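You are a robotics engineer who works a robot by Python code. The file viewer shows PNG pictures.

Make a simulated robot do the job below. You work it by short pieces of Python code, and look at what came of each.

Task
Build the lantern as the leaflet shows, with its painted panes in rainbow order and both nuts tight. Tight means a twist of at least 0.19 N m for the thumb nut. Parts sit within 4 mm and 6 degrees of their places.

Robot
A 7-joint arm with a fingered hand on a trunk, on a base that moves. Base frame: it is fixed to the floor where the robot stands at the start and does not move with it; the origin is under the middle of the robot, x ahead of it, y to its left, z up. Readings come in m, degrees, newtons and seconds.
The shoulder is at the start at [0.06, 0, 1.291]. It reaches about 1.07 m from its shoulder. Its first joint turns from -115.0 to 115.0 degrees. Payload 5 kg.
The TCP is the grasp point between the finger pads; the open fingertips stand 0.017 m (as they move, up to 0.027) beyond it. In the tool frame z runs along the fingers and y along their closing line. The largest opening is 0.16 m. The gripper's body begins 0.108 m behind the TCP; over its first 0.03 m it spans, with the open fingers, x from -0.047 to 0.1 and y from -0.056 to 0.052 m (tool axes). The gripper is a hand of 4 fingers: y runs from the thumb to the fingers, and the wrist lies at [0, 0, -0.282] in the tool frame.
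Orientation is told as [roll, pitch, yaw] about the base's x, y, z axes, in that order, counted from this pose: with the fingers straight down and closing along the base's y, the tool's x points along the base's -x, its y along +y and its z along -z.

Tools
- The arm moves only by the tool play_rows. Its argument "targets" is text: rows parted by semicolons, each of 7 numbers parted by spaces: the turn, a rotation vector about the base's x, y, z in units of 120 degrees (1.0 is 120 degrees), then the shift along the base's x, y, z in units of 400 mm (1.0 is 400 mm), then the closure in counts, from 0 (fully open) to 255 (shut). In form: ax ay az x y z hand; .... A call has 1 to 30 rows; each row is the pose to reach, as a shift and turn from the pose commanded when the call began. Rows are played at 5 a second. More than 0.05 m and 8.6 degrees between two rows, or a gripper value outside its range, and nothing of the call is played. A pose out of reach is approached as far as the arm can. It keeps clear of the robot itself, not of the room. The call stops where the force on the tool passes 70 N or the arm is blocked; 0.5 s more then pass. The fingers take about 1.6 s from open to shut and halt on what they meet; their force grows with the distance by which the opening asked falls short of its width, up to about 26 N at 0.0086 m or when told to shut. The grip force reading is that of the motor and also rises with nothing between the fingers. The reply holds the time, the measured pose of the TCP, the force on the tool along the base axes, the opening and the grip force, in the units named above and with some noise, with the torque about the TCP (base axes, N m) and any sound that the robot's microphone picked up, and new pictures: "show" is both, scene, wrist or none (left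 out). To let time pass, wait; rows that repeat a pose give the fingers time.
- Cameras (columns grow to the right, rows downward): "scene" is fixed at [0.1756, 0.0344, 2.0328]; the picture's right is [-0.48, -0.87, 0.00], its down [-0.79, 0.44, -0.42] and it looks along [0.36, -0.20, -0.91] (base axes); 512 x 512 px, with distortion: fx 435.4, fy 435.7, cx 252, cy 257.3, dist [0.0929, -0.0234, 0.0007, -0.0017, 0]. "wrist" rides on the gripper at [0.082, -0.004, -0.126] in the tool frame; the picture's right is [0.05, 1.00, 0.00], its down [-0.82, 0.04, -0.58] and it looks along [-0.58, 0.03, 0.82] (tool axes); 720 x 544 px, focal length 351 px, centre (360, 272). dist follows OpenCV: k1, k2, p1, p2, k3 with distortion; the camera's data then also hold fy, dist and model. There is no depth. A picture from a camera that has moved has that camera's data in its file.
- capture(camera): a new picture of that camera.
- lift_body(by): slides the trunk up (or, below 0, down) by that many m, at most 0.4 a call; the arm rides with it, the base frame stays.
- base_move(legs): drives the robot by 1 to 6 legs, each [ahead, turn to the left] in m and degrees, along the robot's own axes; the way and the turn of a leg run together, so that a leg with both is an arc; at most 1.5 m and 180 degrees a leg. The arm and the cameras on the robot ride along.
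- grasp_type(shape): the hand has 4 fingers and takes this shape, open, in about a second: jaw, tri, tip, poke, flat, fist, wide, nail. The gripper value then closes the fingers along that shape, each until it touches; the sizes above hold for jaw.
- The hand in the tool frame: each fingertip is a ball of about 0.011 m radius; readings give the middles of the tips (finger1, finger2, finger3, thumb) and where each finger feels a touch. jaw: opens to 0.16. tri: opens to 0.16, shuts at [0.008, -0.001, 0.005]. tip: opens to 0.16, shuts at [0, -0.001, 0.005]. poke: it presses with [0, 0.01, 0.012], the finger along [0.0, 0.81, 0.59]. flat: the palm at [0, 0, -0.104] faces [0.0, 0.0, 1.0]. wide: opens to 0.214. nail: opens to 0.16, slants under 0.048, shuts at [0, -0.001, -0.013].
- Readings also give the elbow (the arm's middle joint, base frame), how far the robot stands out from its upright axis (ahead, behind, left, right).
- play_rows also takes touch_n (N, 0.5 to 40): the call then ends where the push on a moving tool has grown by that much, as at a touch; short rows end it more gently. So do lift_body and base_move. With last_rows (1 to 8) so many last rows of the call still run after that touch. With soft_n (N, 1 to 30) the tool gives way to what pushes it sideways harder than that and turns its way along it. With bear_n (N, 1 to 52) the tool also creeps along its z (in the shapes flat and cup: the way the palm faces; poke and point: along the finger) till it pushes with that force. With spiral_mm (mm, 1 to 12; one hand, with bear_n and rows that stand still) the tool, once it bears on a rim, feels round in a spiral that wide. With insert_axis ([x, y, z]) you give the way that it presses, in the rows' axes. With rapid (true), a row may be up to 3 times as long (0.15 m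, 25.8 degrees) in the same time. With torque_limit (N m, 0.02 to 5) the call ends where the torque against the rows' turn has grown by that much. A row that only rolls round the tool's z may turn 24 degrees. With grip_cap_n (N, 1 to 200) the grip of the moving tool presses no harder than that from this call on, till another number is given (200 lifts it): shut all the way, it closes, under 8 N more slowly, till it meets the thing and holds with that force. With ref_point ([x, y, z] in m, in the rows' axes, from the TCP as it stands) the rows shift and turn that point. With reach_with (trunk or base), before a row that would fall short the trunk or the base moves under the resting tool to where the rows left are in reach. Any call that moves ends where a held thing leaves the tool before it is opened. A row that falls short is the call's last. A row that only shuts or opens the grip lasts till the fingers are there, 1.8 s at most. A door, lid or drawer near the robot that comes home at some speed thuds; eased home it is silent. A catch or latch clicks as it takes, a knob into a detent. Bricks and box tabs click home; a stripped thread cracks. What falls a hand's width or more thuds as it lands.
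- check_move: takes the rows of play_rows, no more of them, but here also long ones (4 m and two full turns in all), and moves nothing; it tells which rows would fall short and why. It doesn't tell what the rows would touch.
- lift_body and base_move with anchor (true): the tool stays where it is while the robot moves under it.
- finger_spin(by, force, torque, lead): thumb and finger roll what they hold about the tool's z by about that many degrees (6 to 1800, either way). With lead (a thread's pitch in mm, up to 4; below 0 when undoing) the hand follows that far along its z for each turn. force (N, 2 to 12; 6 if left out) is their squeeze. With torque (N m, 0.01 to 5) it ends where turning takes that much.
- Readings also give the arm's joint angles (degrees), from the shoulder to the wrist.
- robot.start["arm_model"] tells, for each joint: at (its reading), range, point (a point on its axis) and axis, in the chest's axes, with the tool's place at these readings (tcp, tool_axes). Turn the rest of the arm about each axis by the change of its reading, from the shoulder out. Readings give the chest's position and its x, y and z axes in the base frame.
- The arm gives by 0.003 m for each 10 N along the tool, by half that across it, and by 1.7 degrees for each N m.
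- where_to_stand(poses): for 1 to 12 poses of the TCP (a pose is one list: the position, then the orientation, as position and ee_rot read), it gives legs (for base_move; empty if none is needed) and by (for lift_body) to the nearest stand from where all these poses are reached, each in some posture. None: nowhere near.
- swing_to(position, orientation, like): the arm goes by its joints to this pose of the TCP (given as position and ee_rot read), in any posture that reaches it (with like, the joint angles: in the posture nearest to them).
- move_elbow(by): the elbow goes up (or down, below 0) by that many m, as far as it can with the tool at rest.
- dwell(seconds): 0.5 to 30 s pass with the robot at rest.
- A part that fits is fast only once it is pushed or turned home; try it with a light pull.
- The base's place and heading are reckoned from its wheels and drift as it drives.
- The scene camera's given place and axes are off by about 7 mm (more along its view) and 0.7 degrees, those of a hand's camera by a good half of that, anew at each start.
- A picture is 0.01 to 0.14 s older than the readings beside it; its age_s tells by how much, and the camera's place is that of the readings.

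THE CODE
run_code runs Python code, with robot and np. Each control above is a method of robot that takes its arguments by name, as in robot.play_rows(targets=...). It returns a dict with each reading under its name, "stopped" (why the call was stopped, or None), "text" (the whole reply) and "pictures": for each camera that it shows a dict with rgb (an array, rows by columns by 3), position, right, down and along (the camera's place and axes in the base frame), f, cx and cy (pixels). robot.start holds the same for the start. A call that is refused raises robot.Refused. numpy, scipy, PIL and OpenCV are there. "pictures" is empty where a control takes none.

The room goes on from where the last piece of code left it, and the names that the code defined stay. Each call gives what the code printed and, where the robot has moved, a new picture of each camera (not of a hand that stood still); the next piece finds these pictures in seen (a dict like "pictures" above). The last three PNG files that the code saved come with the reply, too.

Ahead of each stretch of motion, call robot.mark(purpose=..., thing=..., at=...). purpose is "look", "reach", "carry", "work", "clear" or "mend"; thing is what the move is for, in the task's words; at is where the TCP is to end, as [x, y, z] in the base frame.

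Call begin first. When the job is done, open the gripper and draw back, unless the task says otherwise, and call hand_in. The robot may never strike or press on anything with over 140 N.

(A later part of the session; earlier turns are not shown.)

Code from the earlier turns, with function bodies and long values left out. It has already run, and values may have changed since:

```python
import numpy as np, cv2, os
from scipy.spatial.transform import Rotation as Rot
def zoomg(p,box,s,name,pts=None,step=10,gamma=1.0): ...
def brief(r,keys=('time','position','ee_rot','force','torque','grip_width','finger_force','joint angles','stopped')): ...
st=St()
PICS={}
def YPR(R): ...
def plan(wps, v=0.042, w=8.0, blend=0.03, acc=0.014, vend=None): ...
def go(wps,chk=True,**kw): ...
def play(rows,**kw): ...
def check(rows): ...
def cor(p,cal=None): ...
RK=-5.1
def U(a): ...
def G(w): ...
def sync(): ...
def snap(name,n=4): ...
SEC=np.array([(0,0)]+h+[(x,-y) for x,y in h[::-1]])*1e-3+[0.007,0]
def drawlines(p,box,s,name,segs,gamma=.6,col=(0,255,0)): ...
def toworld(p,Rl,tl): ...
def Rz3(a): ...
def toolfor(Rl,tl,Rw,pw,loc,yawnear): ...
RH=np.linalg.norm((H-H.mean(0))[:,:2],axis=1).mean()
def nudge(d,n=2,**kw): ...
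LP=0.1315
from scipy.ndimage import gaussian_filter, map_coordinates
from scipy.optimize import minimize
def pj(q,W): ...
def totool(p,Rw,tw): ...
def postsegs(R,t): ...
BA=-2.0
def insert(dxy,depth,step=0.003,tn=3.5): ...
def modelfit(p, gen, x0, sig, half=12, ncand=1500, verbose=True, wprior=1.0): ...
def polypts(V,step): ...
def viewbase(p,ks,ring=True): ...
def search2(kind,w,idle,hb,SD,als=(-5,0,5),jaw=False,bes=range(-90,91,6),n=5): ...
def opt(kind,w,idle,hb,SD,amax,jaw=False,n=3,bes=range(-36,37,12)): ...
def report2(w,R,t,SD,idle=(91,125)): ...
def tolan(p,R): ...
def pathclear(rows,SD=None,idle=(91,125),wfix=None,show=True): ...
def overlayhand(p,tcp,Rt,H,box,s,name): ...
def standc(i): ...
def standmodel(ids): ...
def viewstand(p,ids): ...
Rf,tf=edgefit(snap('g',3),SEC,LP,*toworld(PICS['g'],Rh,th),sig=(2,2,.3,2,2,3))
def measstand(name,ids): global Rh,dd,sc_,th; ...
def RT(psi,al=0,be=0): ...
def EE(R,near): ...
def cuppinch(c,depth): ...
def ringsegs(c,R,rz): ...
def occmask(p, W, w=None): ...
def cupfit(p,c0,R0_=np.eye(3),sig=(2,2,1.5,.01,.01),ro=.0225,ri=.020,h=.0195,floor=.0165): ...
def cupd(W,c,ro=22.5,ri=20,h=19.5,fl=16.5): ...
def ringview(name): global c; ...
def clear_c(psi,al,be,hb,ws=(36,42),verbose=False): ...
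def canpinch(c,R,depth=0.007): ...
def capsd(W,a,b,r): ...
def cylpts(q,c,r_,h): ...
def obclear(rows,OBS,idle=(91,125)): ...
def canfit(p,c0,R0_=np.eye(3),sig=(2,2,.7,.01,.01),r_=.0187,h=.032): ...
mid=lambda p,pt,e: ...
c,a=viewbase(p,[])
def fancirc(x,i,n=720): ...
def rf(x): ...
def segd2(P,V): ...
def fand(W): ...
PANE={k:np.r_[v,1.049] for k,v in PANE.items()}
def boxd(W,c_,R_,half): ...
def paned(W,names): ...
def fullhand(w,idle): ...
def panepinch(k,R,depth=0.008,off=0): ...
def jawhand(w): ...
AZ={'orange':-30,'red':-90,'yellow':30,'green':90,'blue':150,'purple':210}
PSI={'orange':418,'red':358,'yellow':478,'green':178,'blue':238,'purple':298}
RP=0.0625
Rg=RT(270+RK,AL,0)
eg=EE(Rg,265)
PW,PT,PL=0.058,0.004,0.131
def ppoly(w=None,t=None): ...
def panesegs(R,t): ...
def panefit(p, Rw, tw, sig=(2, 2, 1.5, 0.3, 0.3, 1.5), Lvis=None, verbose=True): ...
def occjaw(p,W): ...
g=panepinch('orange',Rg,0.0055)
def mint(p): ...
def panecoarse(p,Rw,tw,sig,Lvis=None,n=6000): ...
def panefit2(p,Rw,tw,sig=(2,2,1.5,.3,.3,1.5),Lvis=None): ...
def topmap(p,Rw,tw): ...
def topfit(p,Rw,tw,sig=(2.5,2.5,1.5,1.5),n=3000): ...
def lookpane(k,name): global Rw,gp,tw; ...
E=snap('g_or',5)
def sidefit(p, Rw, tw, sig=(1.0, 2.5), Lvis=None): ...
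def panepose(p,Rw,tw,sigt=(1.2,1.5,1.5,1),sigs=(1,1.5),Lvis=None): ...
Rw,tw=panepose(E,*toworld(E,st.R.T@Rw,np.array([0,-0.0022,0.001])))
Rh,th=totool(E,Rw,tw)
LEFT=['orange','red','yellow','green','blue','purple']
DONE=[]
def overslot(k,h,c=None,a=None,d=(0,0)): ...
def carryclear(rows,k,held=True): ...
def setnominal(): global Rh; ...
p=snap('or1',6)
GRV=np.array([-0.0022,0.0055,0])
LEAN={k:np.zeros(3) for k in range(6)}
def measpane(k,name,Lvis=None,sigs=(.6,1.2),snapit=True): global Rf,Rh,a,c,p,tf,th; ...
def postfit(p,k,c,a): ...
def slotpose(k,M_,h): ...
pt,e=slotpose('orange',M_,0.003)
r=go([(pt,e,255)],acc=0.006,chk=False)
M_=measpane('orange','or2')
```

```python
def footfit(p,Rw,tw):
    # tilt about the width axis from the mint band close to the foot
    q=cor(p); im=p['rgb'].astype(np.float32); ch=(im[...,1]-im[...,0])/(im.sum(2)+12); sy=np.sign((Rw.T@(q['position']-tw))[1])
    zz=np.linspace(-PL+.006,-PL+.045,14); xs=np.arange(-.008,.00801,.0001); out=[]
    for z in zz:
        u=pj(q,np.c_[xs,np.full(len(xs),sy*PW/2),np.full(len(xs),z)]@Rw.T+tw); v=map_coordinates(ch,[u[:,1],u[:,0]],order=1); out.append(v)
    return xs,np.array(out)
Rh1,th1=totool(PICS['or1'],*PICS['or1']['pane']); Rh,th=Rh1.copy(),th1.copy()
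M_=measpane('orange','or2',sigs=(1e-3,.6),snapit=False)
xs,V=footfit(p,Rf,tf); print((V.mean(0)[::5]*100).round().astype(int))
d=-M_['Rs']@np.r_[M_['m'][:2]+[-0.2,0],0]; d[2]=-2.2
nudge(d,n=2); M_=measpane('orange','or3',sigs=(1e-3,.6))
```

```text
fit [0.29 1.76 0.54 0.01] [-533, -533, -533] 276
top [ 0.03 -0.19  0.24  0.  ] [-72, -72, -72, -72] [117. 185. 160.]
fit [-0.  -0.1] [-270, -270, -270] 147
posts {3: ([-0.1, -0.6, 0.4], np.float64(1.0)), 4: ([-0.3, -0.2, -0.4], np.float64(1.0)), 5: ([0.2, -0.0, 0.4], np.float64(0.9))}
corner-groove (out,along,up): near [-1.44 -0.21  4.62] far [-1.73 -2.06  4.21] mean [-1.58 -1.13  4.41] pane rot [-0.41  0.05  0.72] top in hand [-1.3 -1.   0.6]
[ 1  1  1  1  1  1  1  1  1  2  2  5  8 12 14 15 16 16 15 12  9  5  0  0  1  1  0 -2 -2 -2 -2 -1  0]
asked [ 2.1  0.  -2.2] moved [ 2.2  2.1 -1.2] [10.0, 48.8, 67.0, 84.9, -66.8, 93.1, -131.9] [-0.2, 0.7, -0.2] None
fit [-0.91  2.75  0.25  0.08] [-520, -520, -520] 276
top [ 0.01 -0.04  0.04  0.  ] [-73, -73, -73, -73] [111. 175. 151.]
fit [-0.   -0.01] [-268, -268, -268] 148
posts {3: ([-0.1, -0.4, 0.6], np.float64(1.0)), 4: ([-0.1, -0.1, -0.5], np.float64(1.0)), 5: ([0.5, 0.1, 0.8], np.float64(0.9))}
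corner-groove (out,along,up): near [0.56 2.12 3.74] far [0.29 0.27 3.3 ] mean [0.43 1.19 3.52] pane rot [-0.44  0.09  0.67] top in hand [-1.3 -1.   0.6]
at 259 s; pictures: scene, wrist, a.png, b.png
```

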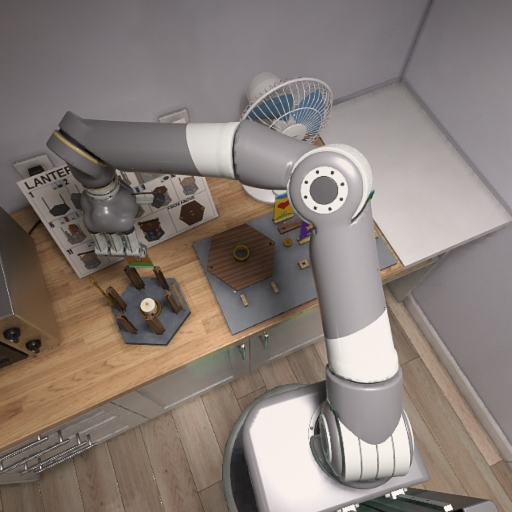

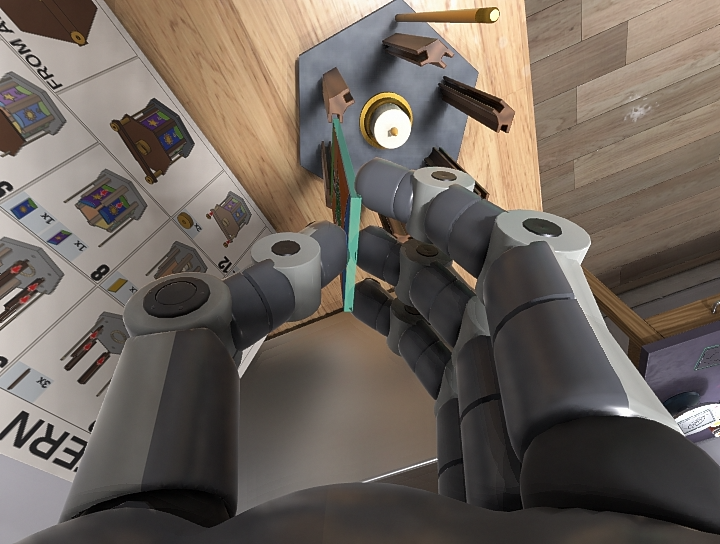

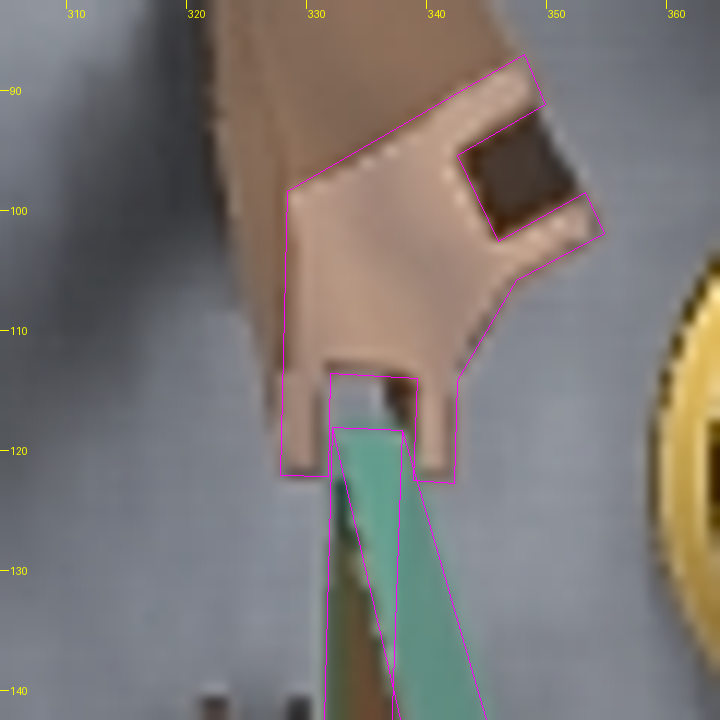

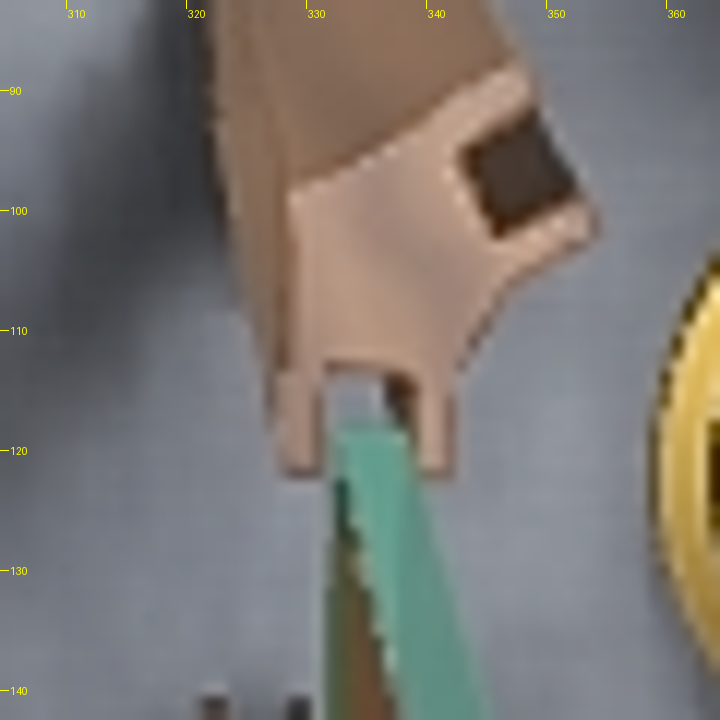

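```python
d=-M_['Rs']@np.r_[M_['m'][:2]+[-0.2,-0.1],0]*1e-3
r=insert(d,0.011,step=0.0022,tn=2.2); print(r['touch'],r['torque'])
M_=measpane('orange','or4',sigs=(1e-3,.6))
```

```text
moved [  0.7  -2.4 -11.3] [-0.4, 0.0, -0.6] 11.7 None None
[[0.0285, 0.0011, 0.0046], [-0.0005, -0.0003, 0.0045], [-0.0285, 0.0002, 0.0056], [0.0, -0.0044, 0.0054]] [0.01, -0.01, 0.01]
fit [0.32 2.27 0.69 0.02] [-531, -531, -531] 276
top [0.01 0.01 0.01 0.02] [-71, -71, -71, -71] [111. 180. 156.]
fit [0.   0.01] [-280, -280, -280] 148
posts {3: ([-0.0, -0.5, 0.4], np.float64(1.0)), 4: ([-0.1, -0.1, -0.7], np.float64(1.0)), 5: ([0.6, -0.6, 1.1], np.float64(0.8))}
corner-groove (out,along,up): near [ 0.71  0.68 -8.  ] far [ 0.34 -1.17 -8.46] mean [ 0.53 -0.25 -8.23] pane rot [-0.45  0.12  0.74] top in hand [-1.3 -1.   0.6]
at 261 s; pictures: scene, wrist, a.png, b.png
```

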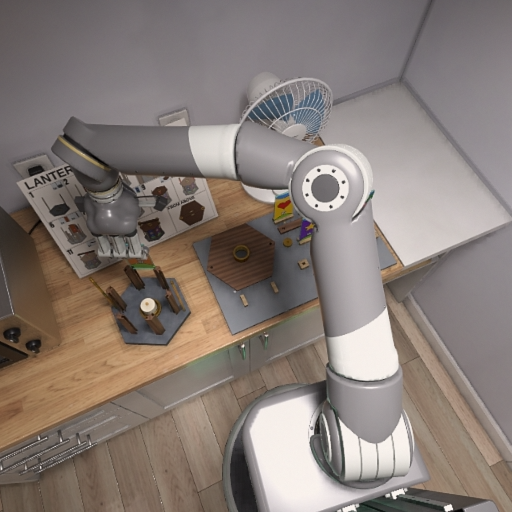

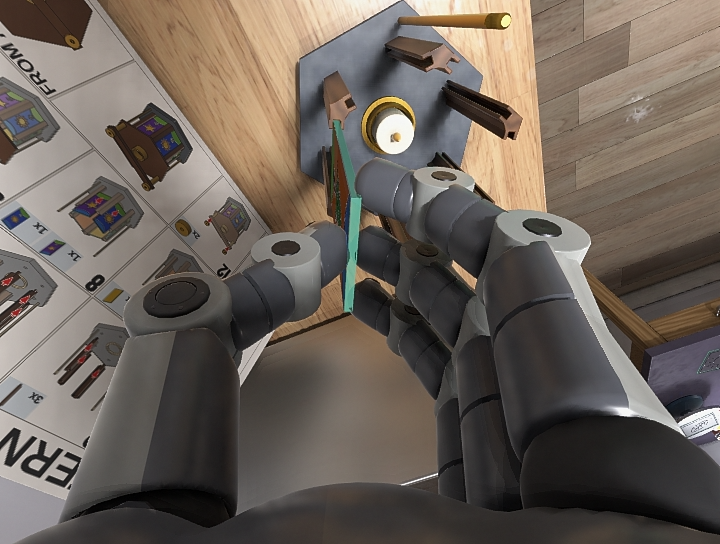

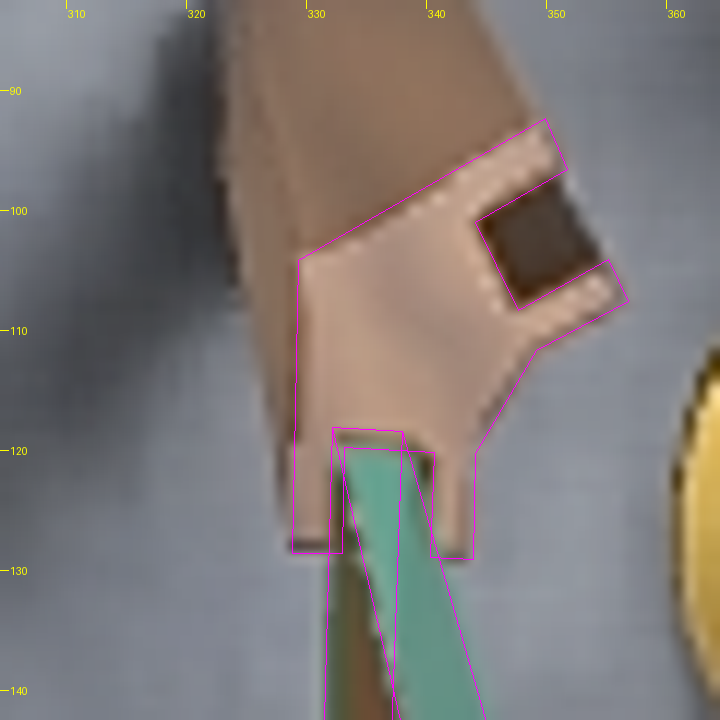

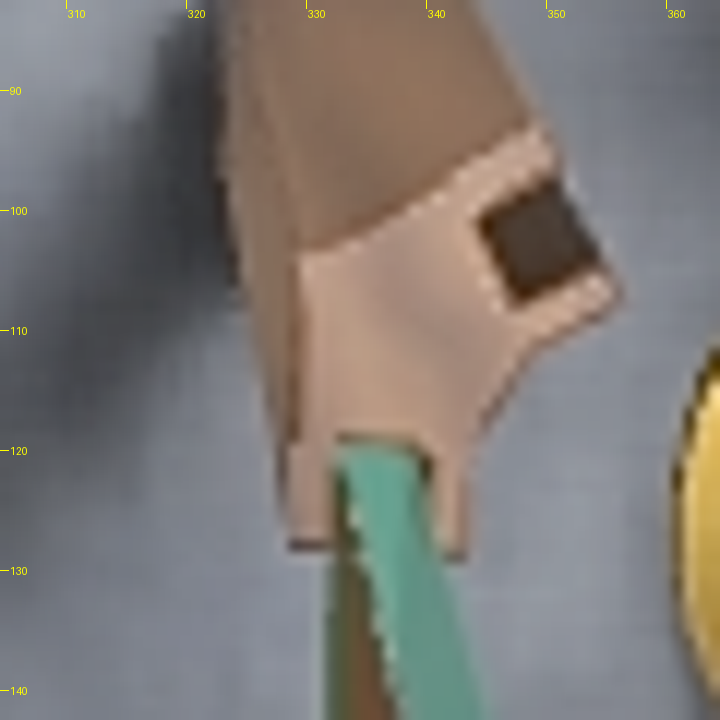

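```python
def slidedown(k,M_,tn=4.5):
    top=tf-(M_['gf']+M_['gn'])/2; depth=top[2]-(0.0125+0.0058-th[2])+0.0005
    tg=st.p-np.r_[top[:2],depth]; print('down',depth,top[:2]*1e3)
    r=go([(tg,EE(st.R,st.yaw),255)],acc=0.006,v=0.02,touch_n=tn,chk=False); sync(); brief(r); print(r.get('touch'),(st.p-tg)*1e3); return r
r=slidedown('orange',M_)
p=snap('or5',5); c,a=viewbase(p,[]); Rf,tf=topfit(p,*toworld(p,Rh,th),(1,1,1.5,1)); print('top above post tops',((tf-c)[2]-LP)*1e3,Rz3(a-30).T@(tf-c)*1e3)
```

```text
down 0.10554662654192334 [1.0924 0.2568]
STOPPED stopped in row 9: the force on the tool changed by as much as was asked; the commanded pose now lies on the row's line, as far along as the tool got
{'time': 265.6, 'position': [0.6762, 0.0571, 1.079], 'ee_rot': [6.4, 0.0, 59.9], 'force': [-0.3, 0.3, 1.0], 'torque': [-0.01, 0.04, 0.0], 'grip_width': 0.0002, 'finger_force': 12.1, 'joint angles': [9.4, 57.2, 63.3, 90.8, -70.6, 80.7, -122.8], 'stopped': "stopped in row 9: the force on the tool changed by as much as was asked; the commanded pose now lies on the row's line, as far along as the tool got"}
[[0.0318, 0.0035, 0.0089], [-0.0003, -0.0002, 0.0052], [-0.0303, -0.001, 0.0051], [0.0001, -0.0041, 0.0055]] [-1.1806  0.0853  2.3615]
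fit [0.77 0.97 0.61 0.01] [-386, -386, -386] 276
top [-0.05  0.18 -0.23 -0.42] [-64, -64, -64, -64] [ 94. 170. 148.]
top above post tops 19.43500394998615 [ 60.7758   0.5399 150.935 ]
at 266 s; pictures: scene, wrist
```

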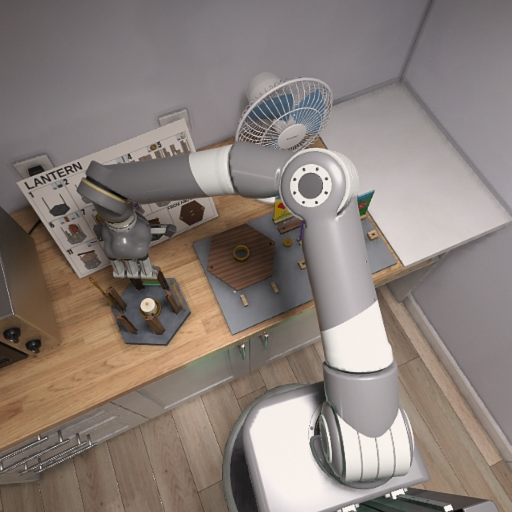

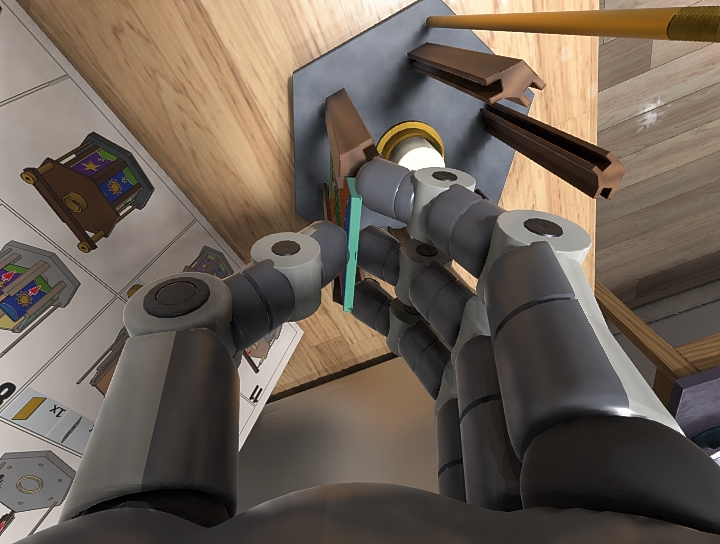

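```python
def letgo(k,name,d=(0,0,0.0015),w=0.016):
    global c,a,Rf,tf,p
    tg=st.p+Rz3(BA+AZ[k])@np.array(d); robot.mark(purpose='clear',thing=k+' pane',at=list(tg))
    r=play([(tg,st.R,G(w))]*2); sync(); print(r['time'],r['grip_width'],r['force'],r.get('touch'),r.get('sound'))
    p=snap(name,5); c,a=viewbase(p,[]); Rs=Rz3(a+AZ[k]); Rf,tf=topfit(p,Rs,c+RP*U(a+AZ[k])+[0,0,PL],(1,1,3,1)); print('top (out,along,up)',(Rs.T@(tf-c)*1e3).round(1))
    drawlines(p,(290,110,410,320),4.5,'a.png',panesegs(Rf,tf)[:1],col=(255,0,255),gamma=.8)
letgo('orange','or6',(0.001,0,0.0015))
```

```text
266.5 0.0117 [0.5, -0.1, -0.6] None None
fit [-0.69  1.15  0.35  0.01] [-405, -405, -405] 276
top [ 0.13  2.94 -8.96  0.08] [-66, -66, -66, -66] [ 95. 171. 149.]
top (out,along,up) [ 62.6   2.9 122. ]
at 266 s; pictures: scene, wrist, a.png
```

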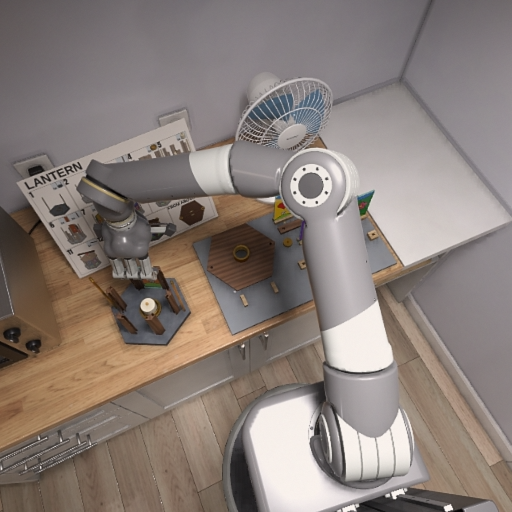

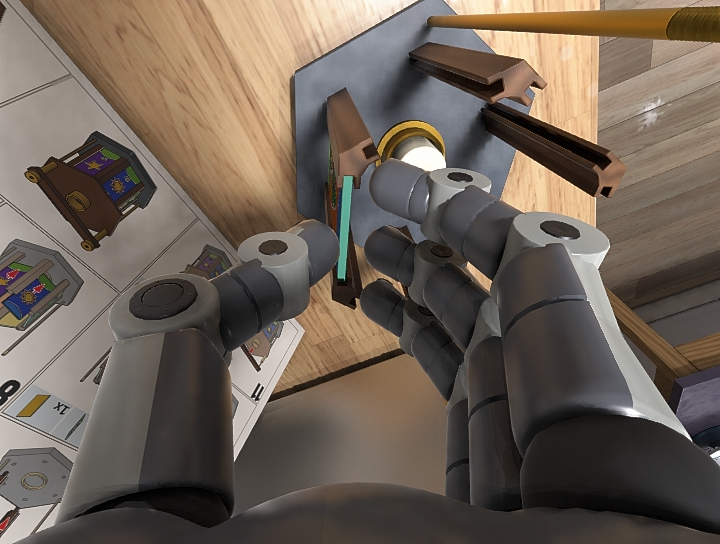

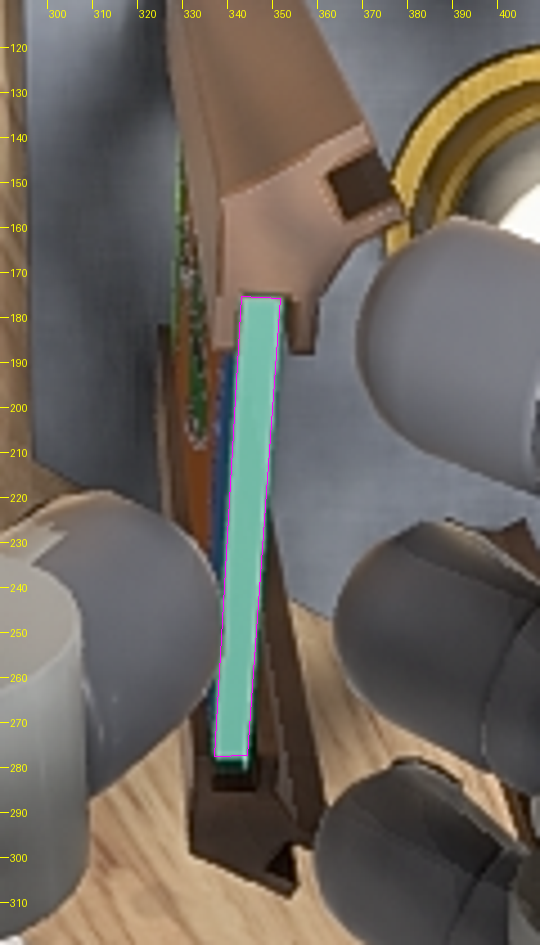

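```python
LEFT.remove('orange'); DONE.append('orange')
for k in ('red','blue','yellow','purple','green'): PANE[k][:2]+=[0.0012,0.0008]; PANE[k][2]=1.0485
def planreach(k,al,w,mid):
    global Rg,eg,g
    Rg=RT(270+RK,al,0); eg=EE(Rg,265); g=panepinch(k,Rg,0.0058); back=k in('red','yellow','blue')
    wps=mid(g,eg)+[(g+[-0.035 if back else -0.005,0.03,.085],eg,G(w)),(g+[-0.001 if back else 0,0,.028],eg,G(w)),(g,eg,G(w))]
    return wps
wps=planreach('red',-8,0.016,lambda g,e:[(st.p+[0,0,.045],None,G(.016)),([0.665,-0.10,1.15],(350,0,7),G(.016)),([0.645,-0.32,1.15],(275,0,8),G(.016))])
bl=[.02,.06,.05,.03,.012]
rows,_=plan(wps,blend=bl,acc=0.010,w=11); print(len(rows)); o=carryclear(rows,'none',False); print(check(rows)[:100])
```

```text
22
fan    [99, 99, 99, 99, 99, 99, 99, 99, 99, 99, 99, 99, 97, 72, 62, 59, 53, 41, 23, 11, 11, 11]
panes  [99, 99, 99, 99, 99, 99, 99, 99, 99, 99, 99, 99, 99, 99, 92, 83, 75, 62, 34, 14, 5, 5]
posts  [13, 23, 41, 54, 59, 64, 75, 91, 99, 99, 99, 99, 99, 99, 99, 99, 99, 99, 99, 99, 99, 99]
rods   [42, 42, 41, 34, 32, 33, 41, 53, 70, 91, 99, 99, 99, 99, 99, 99, 99, 99, 99, 99, 99, 99]
every row is in reach
fingertips at the last pose, as now bent (base frame): [[0.714, -0.408, 1.044]
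at 266 s; pictures: scene, wrist
```

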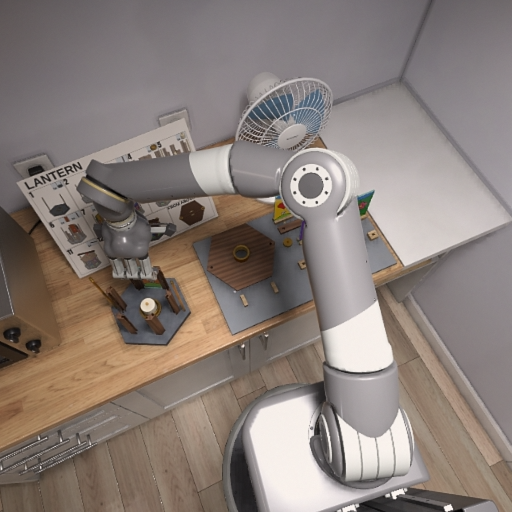

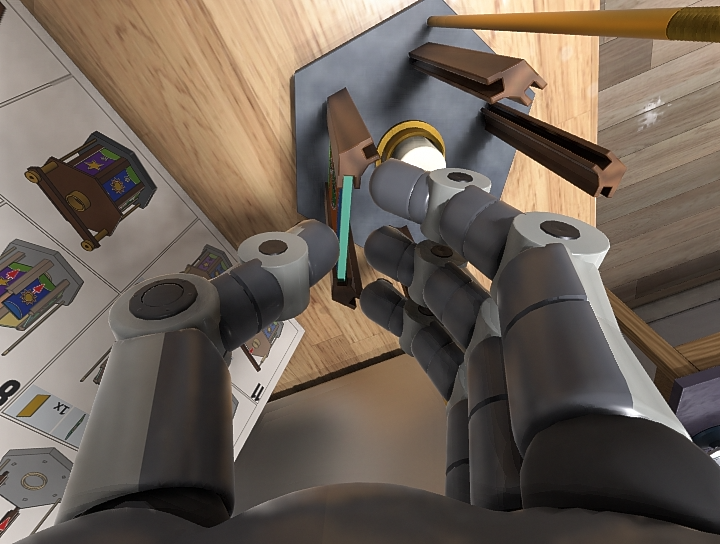

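```python
def reachpane(k,wps,bl,w=11):
    global E
    wps=wps[:-1]; wps[-1]=(g+[0,0,.024],)+wps[-1][1:]; bl=bl[:len(wps)-1]
    rows,_=plan(wps,blend=bl,acc=0.010,w=w); o=carryclear(rows,'none',False); assert o.min()>3
    robot.mark(purpose='reach',thing=k+' pane',at=list(g))
    r=go(wps,blend=bl,acc=0.010,w=w); sync(); brief(r); print(r.get('touch'))
    E=lookpane(k,'pre_'+k)
reachpane('red',wps,bl)
```

```text
fan    [99, 99, 99, 99, 99, 99, 99, 99, 99, 99, 99, 99, 99, 81, 66, 61, 57, 49, 34, 21, 13, 10]
panes  [99, 99, 99, 99, 99, 99, 99, 99, 99, 99, 99, 99, 99, 99, 95, 90, 77, 71, 51, 29, 19, 12]
posts  [13, 23, 40, 54, 59, 64, 73, 88, 99, 99, 99, 99, 99, 99, 99, 99, 99, 99, 99, 99, 99, 99]
rods   [42, 42, 41, 34, 32, 33, 39, 51, 66, 85, 99, 99, 99, 99, 99, 99, 99, 99, 99, 99, 99, 99]
{'time': 271.3, 'position': [0.6941, -0.4371, 1.0723], 'ee_rot': [7.7, 0.0, -94.9], 'force': [0.0, -0.5, -0.4], 'torque': [-0.02, -0.01, 0.03], 'grip_width': 0.0157, 'finger_force': 0.1, 'joint angles': [44.5, 46.5, 41.4, 90.5, -50.2, 57.1, -15.8], 'stopped': None}
None
top [0.13 0.97 1.16 0.16] [-76, -76, -76, -76] [ 91. 164. 144.]
top [ 0.6933 -0.437   1.0497] hand-target tool [ -1.9   3.4 -22.8] yaw 265.2 pane 175.1
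at 271 s; pictures: scene, wrist, a.png
```

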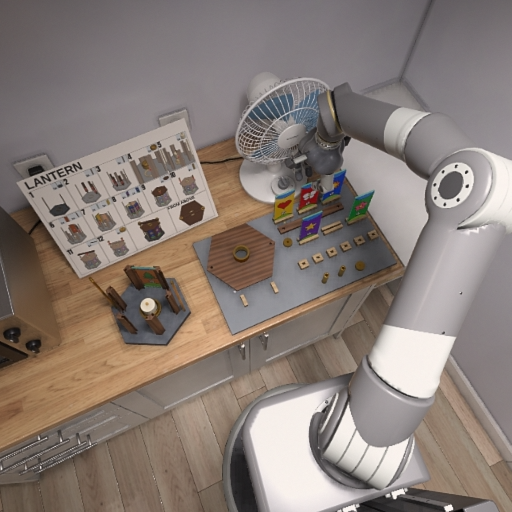

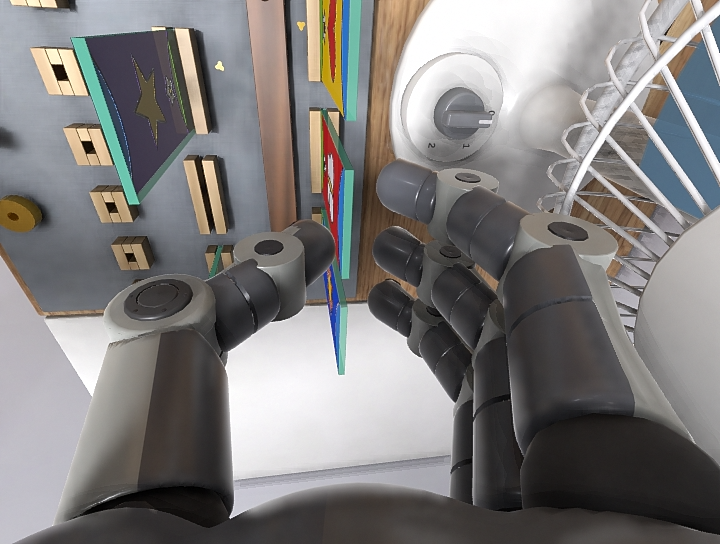

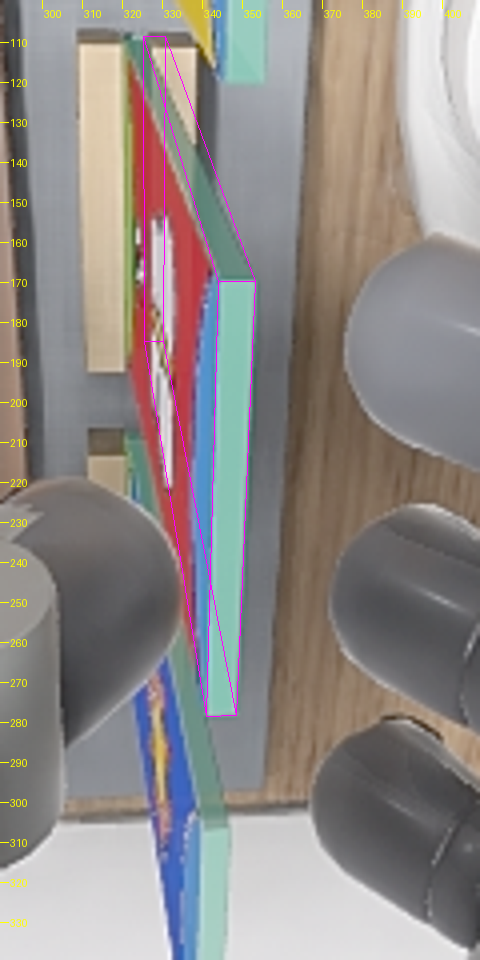

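```python
def grippane(k):
    global Rh,th,E,Rw,tw
    Rk=st.R.copy(); gp=tw-Rk@np.array([-0.0007,-0.001,0.0]); rows,_=plan([(gp,EE(Rk,st.yaw),G(.014))],acc=0.006)
    r=play(rows+[(gp,Rk,255)]*2,grip_cap_n=12); sync(); brief(r); t=r.get('touch'); print(t)
    E=snap('g_'+k,5); Rw,tw=topfit(E,Rw,st.p+st.R@np.array([-0.0007,-0.001,0.0]),(1.5,1.5,1.5,1)); Rh,th=totool(E,Rw,tw); print('top in hand',(th*1e3).round(1))
    drawlines(E,(290,100,410,340),4,'a.png',panesegs(Rw,tw)[:1],col=(255,0,255)); setnominal()
    return t and all(t) and r['finger_force']>6
print(grippane('red'))
```

```text
{'time': 273.7, 'position': [0.6938, -0.4338, 1.0498], 'ee_rot': [7.7, 0.0, -95.3], 'force': [0.5, 0.8, 0.0], 'torque': [-0.03, 0.01, 0.04], 'grip_width': 0.0006, 'finger_force': 12.3, 'joint angles': [43.3, 48.1, 40.0, 91.1, -50.7, 54.4, -13.4], 'stopped': None}
[[0.0276, 0.0005, 0.0054], [-0.0003, 0.0013, 0.0034], [-0.0303, 0.001, 0.0047], [-0.0007, -0.0033, 0.0056]]
top [-1.2   0.82  0.42 -0.5 ] [-63, -63, -63, -63] [ 91. 164. 144.]
top in hand [-1.5  0.3 -0.2]
True
at 274 s; pictures: scene, wrist, a.png
```

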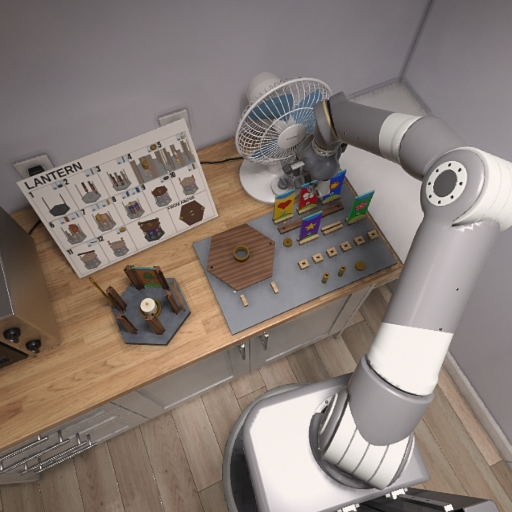

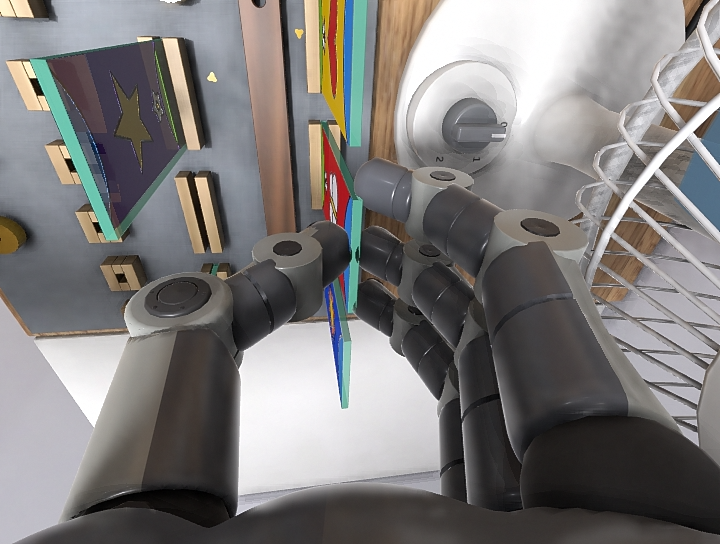

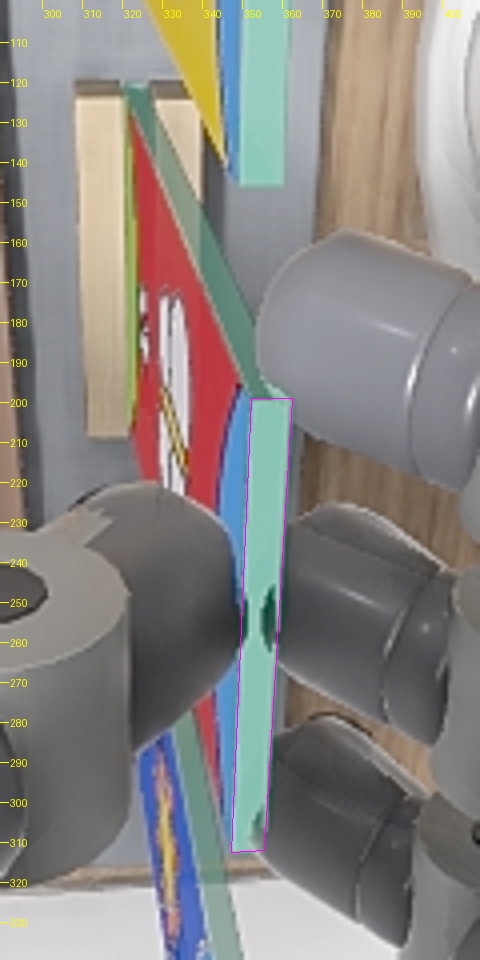

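```python
def setnominal(deg=6.6):
    global Rh
    yv=Rh[:,1].copy(); t=np.radians(deg); dn=np.array([0,-np.sin(t),np.cos(t)]); yv=np.array([np.sign(yv[0]),0.012*np.sign(yv[0]),yv[2]]); yv=yv-dn*(yv@dn); yv/=np.linalg.norm(yv); Rh=np.c_[np.cross(yv,-dn),yv,-dn]
print(Rh[:,1],Rh1[:,1])
setnominal(6.8); th[1]=-0.0008
def carrypane(k,mid,bl,h=0.012,run=True,w=8.4):
    global pt,e,M_
    pt,e=overslot(k,h); p0=st.p.copy(); wps=mid(p0,pt,e)+[(pt,e,255)]
    rows,_=plan(wps,blend=bl,acc=0.009,w=w); o=carryclear(rows,k); print(len(rows),check(rows)[:100])
    if not run: return
    assert o.min()>8
    robot.mark(purpose='carry',thing=k+' pane',at=list(pt-[0,0,.12]))
    r=go(wps,blend=bl,acc=0.009,w=w); sync(); brief(r); print(r.get('touch'),(st.p-pt)*1e3)
    M_=measpane(k,k+'1',sigs=(.6,1.5))
mid=lambda p0,pt,e:[(p0+[-0.002,0,.03],None,255),(p0+[-0.035,0,.10],(265,0,6.8),255),(p0+[-0.042,0.03,.185],(265,0,6.8),255),([0.655,-0.27,1.235],(285,0,6.8),255),(pt+[0.02,-0.04,.025],e,255)]
carrypane('red',mid,[.012,.03,.04,.05,.025],run=False)
```

```text
[-1.     -0.0016 -0.0002] [-0.9997 -0.023   0.0069]
fan    [12, 12, 14, 23, 37, 49, 57, 63, 65, 71, 84, 99, 99, 99, 99, 99, 99, 99, 99, 99, 99, 99]
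panes  [10, 12, 19, 21, 30, 36, 50, 66, 69, 69, 78, 98, 99, 99, 99, 99, 99, 99, 99, 99, 99, 99]
posts  [99, 99, 99, 99, 99, 99, 99, 99, 99, 99, 99, 99, 99, 99, 99, 99, 91, 70, 45, 25, 14, 11]
rods   [99, 99, 99, 99, 99, 99, 99, 99, 99, 99, 99, 99, 99, 99, 99, 99, 78, 57, 36, 21, 17, 17]
22 every row is in reach
fingertips at the last pose, as now bent (base frame): [[0.593, 0.038, 1.194],
at 274 s; pictures: scene, wrist
```

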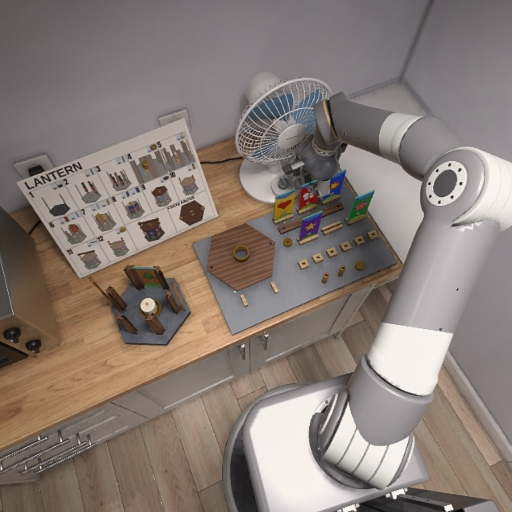

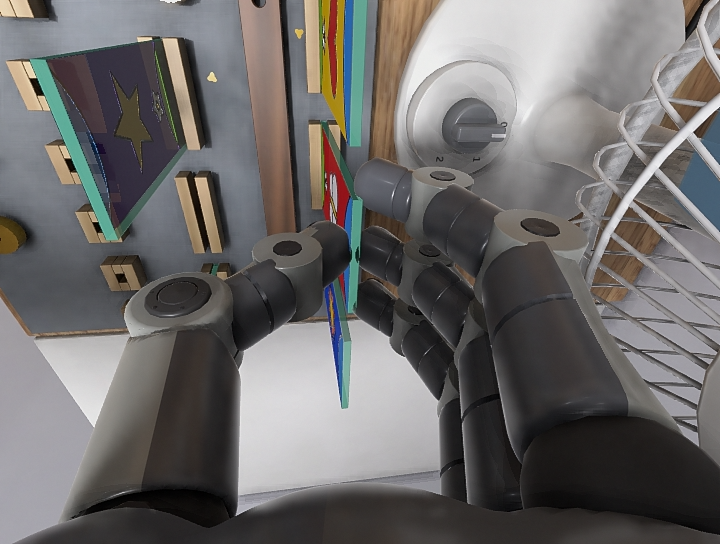

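```python
carrypane('red',mid,[.012,.03,.04,.05,.025])
```

```text
fan    [12, 12, 14, 23, 37, 49, 57, 63, 65, 71, 84, 99, 99, 99, 99, 99, 99, 99, 99, 99, 99, 99]
panes  [10, 12, 19, 21, 30, 36, 50, 66, 69, 69, 78, 98, 99, 99, 99, 99, 99, 99, 99, 99, 99, 99]
posts  [99, 99, 99, 99, 99, 99, 99, 99, 99, 99, 99, 99, 99, 99, 99, 99, 91, 70, 45, 25, 14, 11]
rods   [99, 99, 99, 99, 99, 99, 99, 99, 99, 99, 99, 99, 99, 99, 99, 99, 78, 57, 36, 21, 17, 17]
22 every row is in reach
fingertips at the last pose, as now bent (base frame): [[0.593, 0.038, 1.194],
{'time': 278.6, 'position': [0.6234, 0.0266, 1.1996], 'ee_rot': [7.1, 0.0, -1.2], 'force': [0.5, -0.4, -1.2], 'torque': [-0.01, 0.01, -0.03], 'grip_width': 0.0, 'finger_force': 12.6, 'joint angles': [25.2, 35.7, 71.1, 104.5, -51.6, 73.3, -66.8], 'stopped': None}
[[0.028, 0.0022, 0.005], [0.0, 0.0009, 0.0051], [-0.0304, 0.0015, 0.0054], [-0.0002, -0.0029, 0.0046]] [ 1.4002 -1.1468 -0.2189]
fit [ 0.86  0.8   1.97 -0.01] [-490, -490, -490] 276
top [-0.84  0.47 -0.45 -0.52] [-66, -66, -66, -66] [116. 193. 169.]
fit [ 0.17 -1.59] [-298, -298, -298] 147
posts {2: ([0.1, -0.2, 1.0], np.float64(1.0)), 3: ([0.6, -0.3, -0.0], np.float64(1.0)), 4: ([0.4, 0.2, 0.3], np.float64(0.9))}
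corner-groove (out,along,up): near [3.97 2.09 9.23] far [3.66 0.32 9.55] mean [3.82 1.2  9.39] pane rot [ 0.31 -1.23 -0.41] top in hand [-2.  -0.   0.3]
at 279 s; pictures: scene, wrist, a.png, b.png
```

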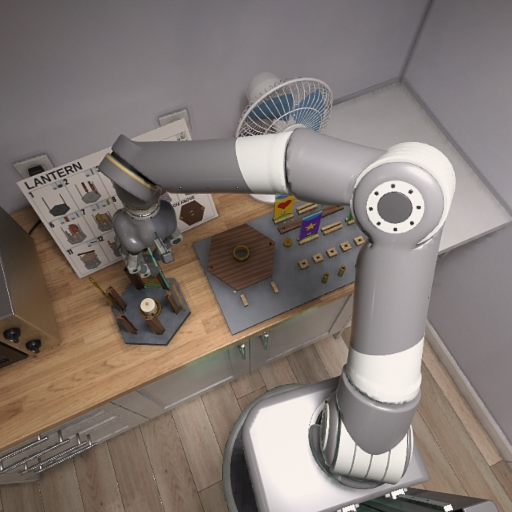

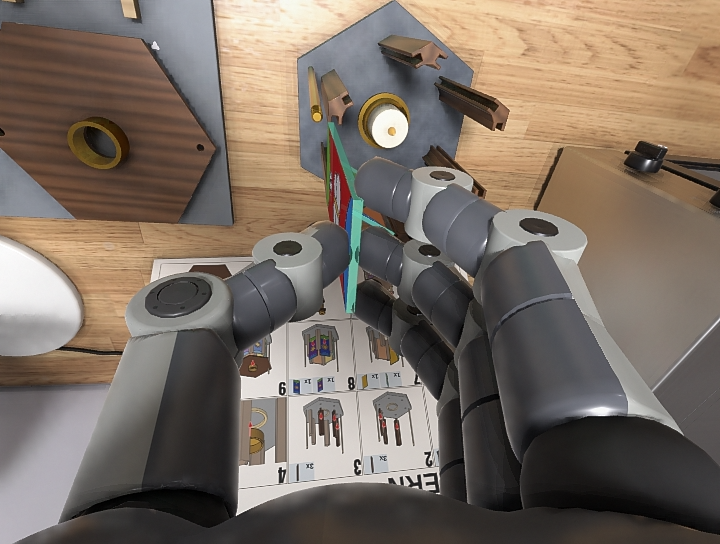

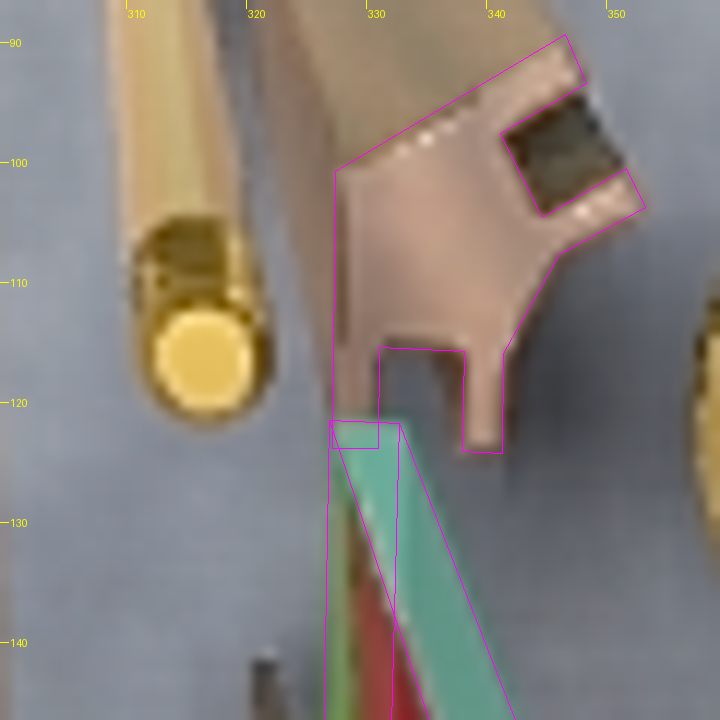

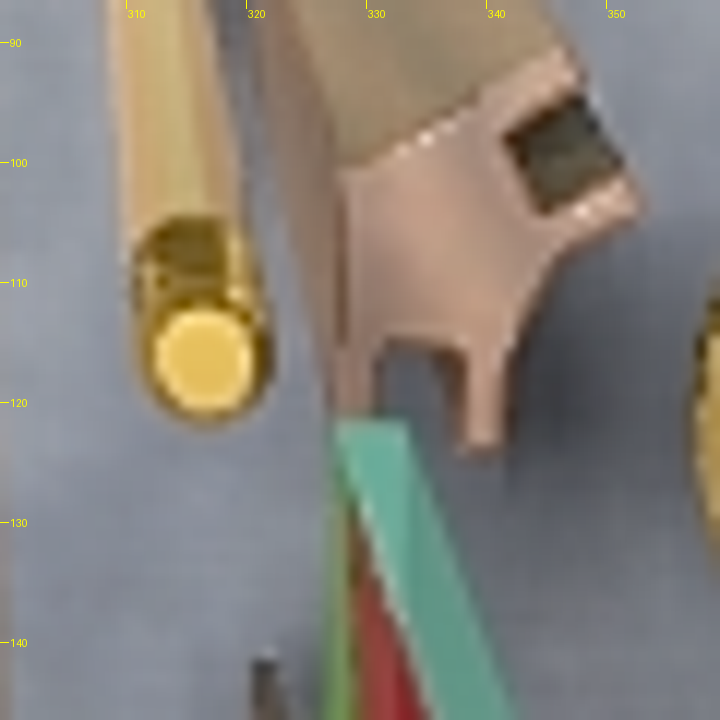

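```python
def postoffs(p):
    c_,a_=viewbase(p,[]); f={j:postfit(p,j,c_,a_) for j in range(6)}; print({j:(v[2].round(1).tolist(),round(float(v[3]),1)) for j,v in f.items() if v}); return f
for nm in ('or6','rel0c','panes0')[:2]: postoffs(PICS[nm])
LEAN[5]=LEAN[4]+[0.0006,-0.0001,0]
M_=measpane('red','red1',sigs=(1e-3,.3),snapit=False)
def nearslot(k,name,h=0.003,bias=(0,0)):
    global M_,pt,e
    pt,e=slotpose(k,M_,h); pt=pt+M_['Rs']@np.r_[bias,0]*1e-3; print((pt-st.p)*1e3,e)
    r=go([(pt,e,255)],acc=0.006,chk=False); sync(); print((st.p-pt)*1e3,YPR(st.R),r['force'])
    M_=measpane(k,name,sigs=(1e-3,.6))
nearslot('red','red2',bias=(0.25,0))
```

```text
fit [-0.69  1.15  0.35  0.01] [-405, -405, -405] 276
{0: ([1.2, -0.1, -0.3], 0.9), 3: ([-0.2, 0.0, 0.5], 1.0), 4: ([-0.4, 0.3, -0.3], 1.0), 5: ([0.5, -0.4, -1.4], 1.0)}
fit [ 1.22  0.26  0.02 -0.06] [-438, -438, -438] 276
{0: ([-0.7, 1.0, 2.0], 1.0), 1: ([-1.3, 0.2, 0.5], 1.0), 3: ([-1.7, -1.1, 0.2], 1.0), 5: ([-0.7, -1.3, -0.1], 1.0)}
fit [ 0.86  0.8   1.97 -0.01] [-490, -490, -490] 276
top [-0.07  0.25 -0.35 -0.01] [-67, -67, -67, -67] [116. 193. 169.]
fit [-0.    0.02] [-301, -301, -301] 148
posts {2: ([0.1, -0.2, 1.0], np.float64(1.0)), 3: ([0.6, -0.3, -0.0], np.float64(1.0)), 4: ([0.4, 0.2, 0.3], np.float64(0.9))}
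corner-groove (out,along,up): near [3.86 2.35 8.88] far [4.18 0.3  9.19] mean [4.02 1.33 9.04] pane rot [ 0.31 -1.21 -0.42] top in hand [-2.2 -0.   0.7]
[-0.594   1.0007 -5.9953] [359.1047   0.1412   8.3721]
[-1.1796  0.5142 -1.2004] [-0.7569  0.2946  8.3249] [-0.1, -0.3, -0.6]
fit [-0.16  0.54  1.37  0.01] [-489, -489, -489] 276
top [-0.02  0.06 -0.12 -0.  ] [-65, -65, -65, -65] [118. 197. 173.]
fit [-0.   -0.07] [-320, -320, -320] 148
posts {2: ([0.7, 0.0, 0.3], np.float64(1.0)), 3: ([0.9, -0.1, -0.0], np.float64(1.0)), 4: ([0.6, 0.3, 0.1], np.float64(0.9))}
corner-groove (out,along,up): near [-0.11  0.32  2.36] far [-0.22 -1.73  2.2 ] mean [-0.16 -0.7   2.28] pane rot [-0.15 -0.12  0.02] top in hand [-2.3 -0.   0.8]
at 279 s; pictures: scene, wrist, a.png, b.png
```

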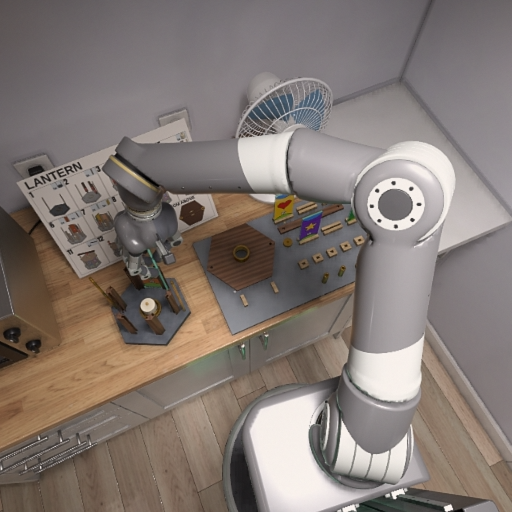

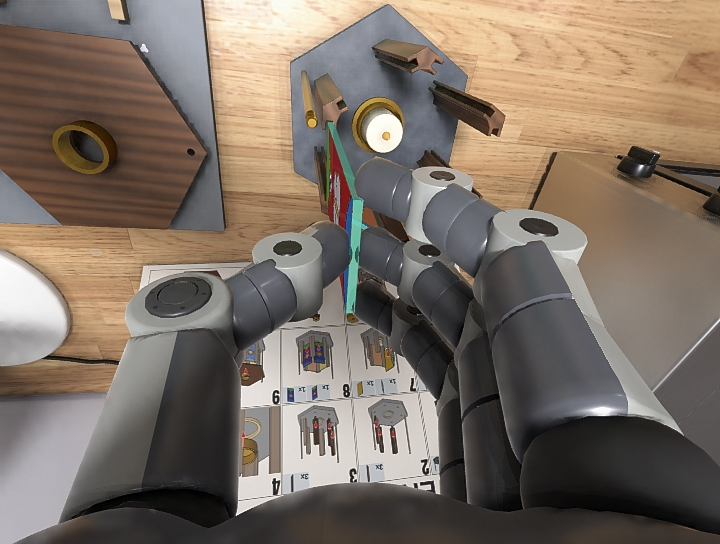

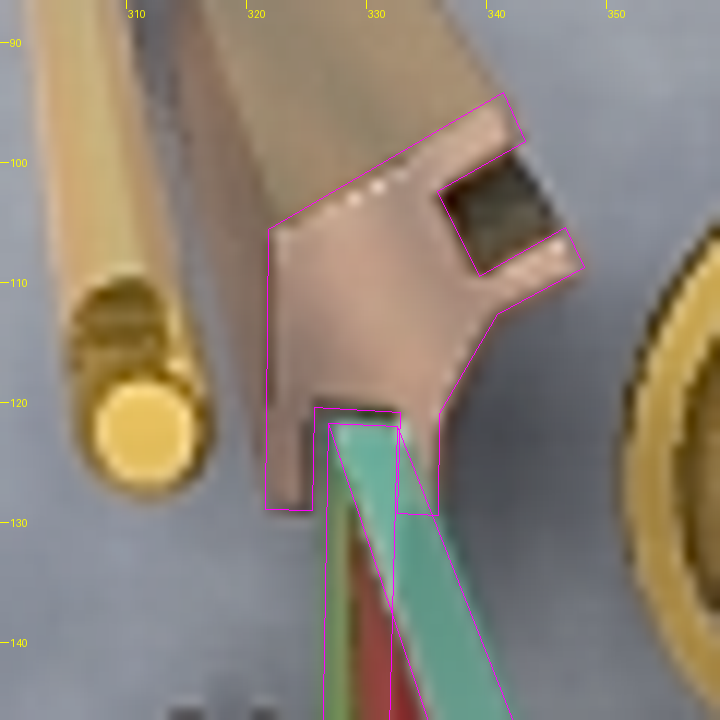

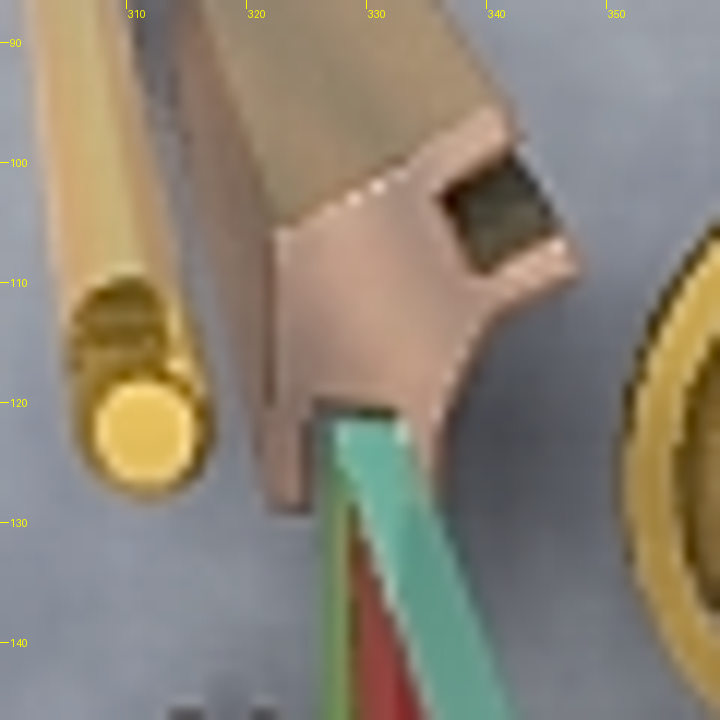

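```python
def startpane(k,name,bias=(-0.4,0),depth=None):
    global M_
    d=-M_['Rs']@np.r_[M_['m'][:2]+bias,0]*1e-3
    r=insert(d,depth or M_['m'][2]*1e-3+0.0075,step=0.0022,tn=2.2); print(r.get('touch'),r['torque'])
    M_=measpane(k,name,sigs=(1e-3,.6)); return r
r=startpane('red','red3',(-0.45,0.1))
```

```text
moved [  1.4   0.1 -10. ] [-0.4, 1.8, -1.2] 12.1 None None
[[0.0268, 0.0021, 0.0057], [-0.0004, 0.0009, 0.0053], [-0.0305, 0.0015, 0.005], [-0.0004, -0.0026, 0.0049]] [0.02, 0.01, -0.02]
fit [-0.25  0.32  1.21 -0.  ] [-478, -478, -478] 276
top [-0.    0.    0.01 -0.01] [-67, -67, -67, -67] [113. 190. 166.]
fit [-0.   -0.35] [-310, -310, -310] 148
posts {2: ([0.8, 0.3, 0.6], np.float64(1.0)), 3: ([1.1, 0.2, -0.1], np.float64(1.0)), 4: ([0.7, 0.6, -0.4], np.float64(0.9))}
corner-groove (out,along,up): near [ 0.7   1.48 -7.45] far [ 0.78 -0.58 -7.74] mean [ 0.74  0.45 -7.59] pane rot [-0.29 -0.6  -0.11] top in hand [-2.3 -0.   0.8]
at 281 s; pictures: scene, wrist, a.png, b.png
```

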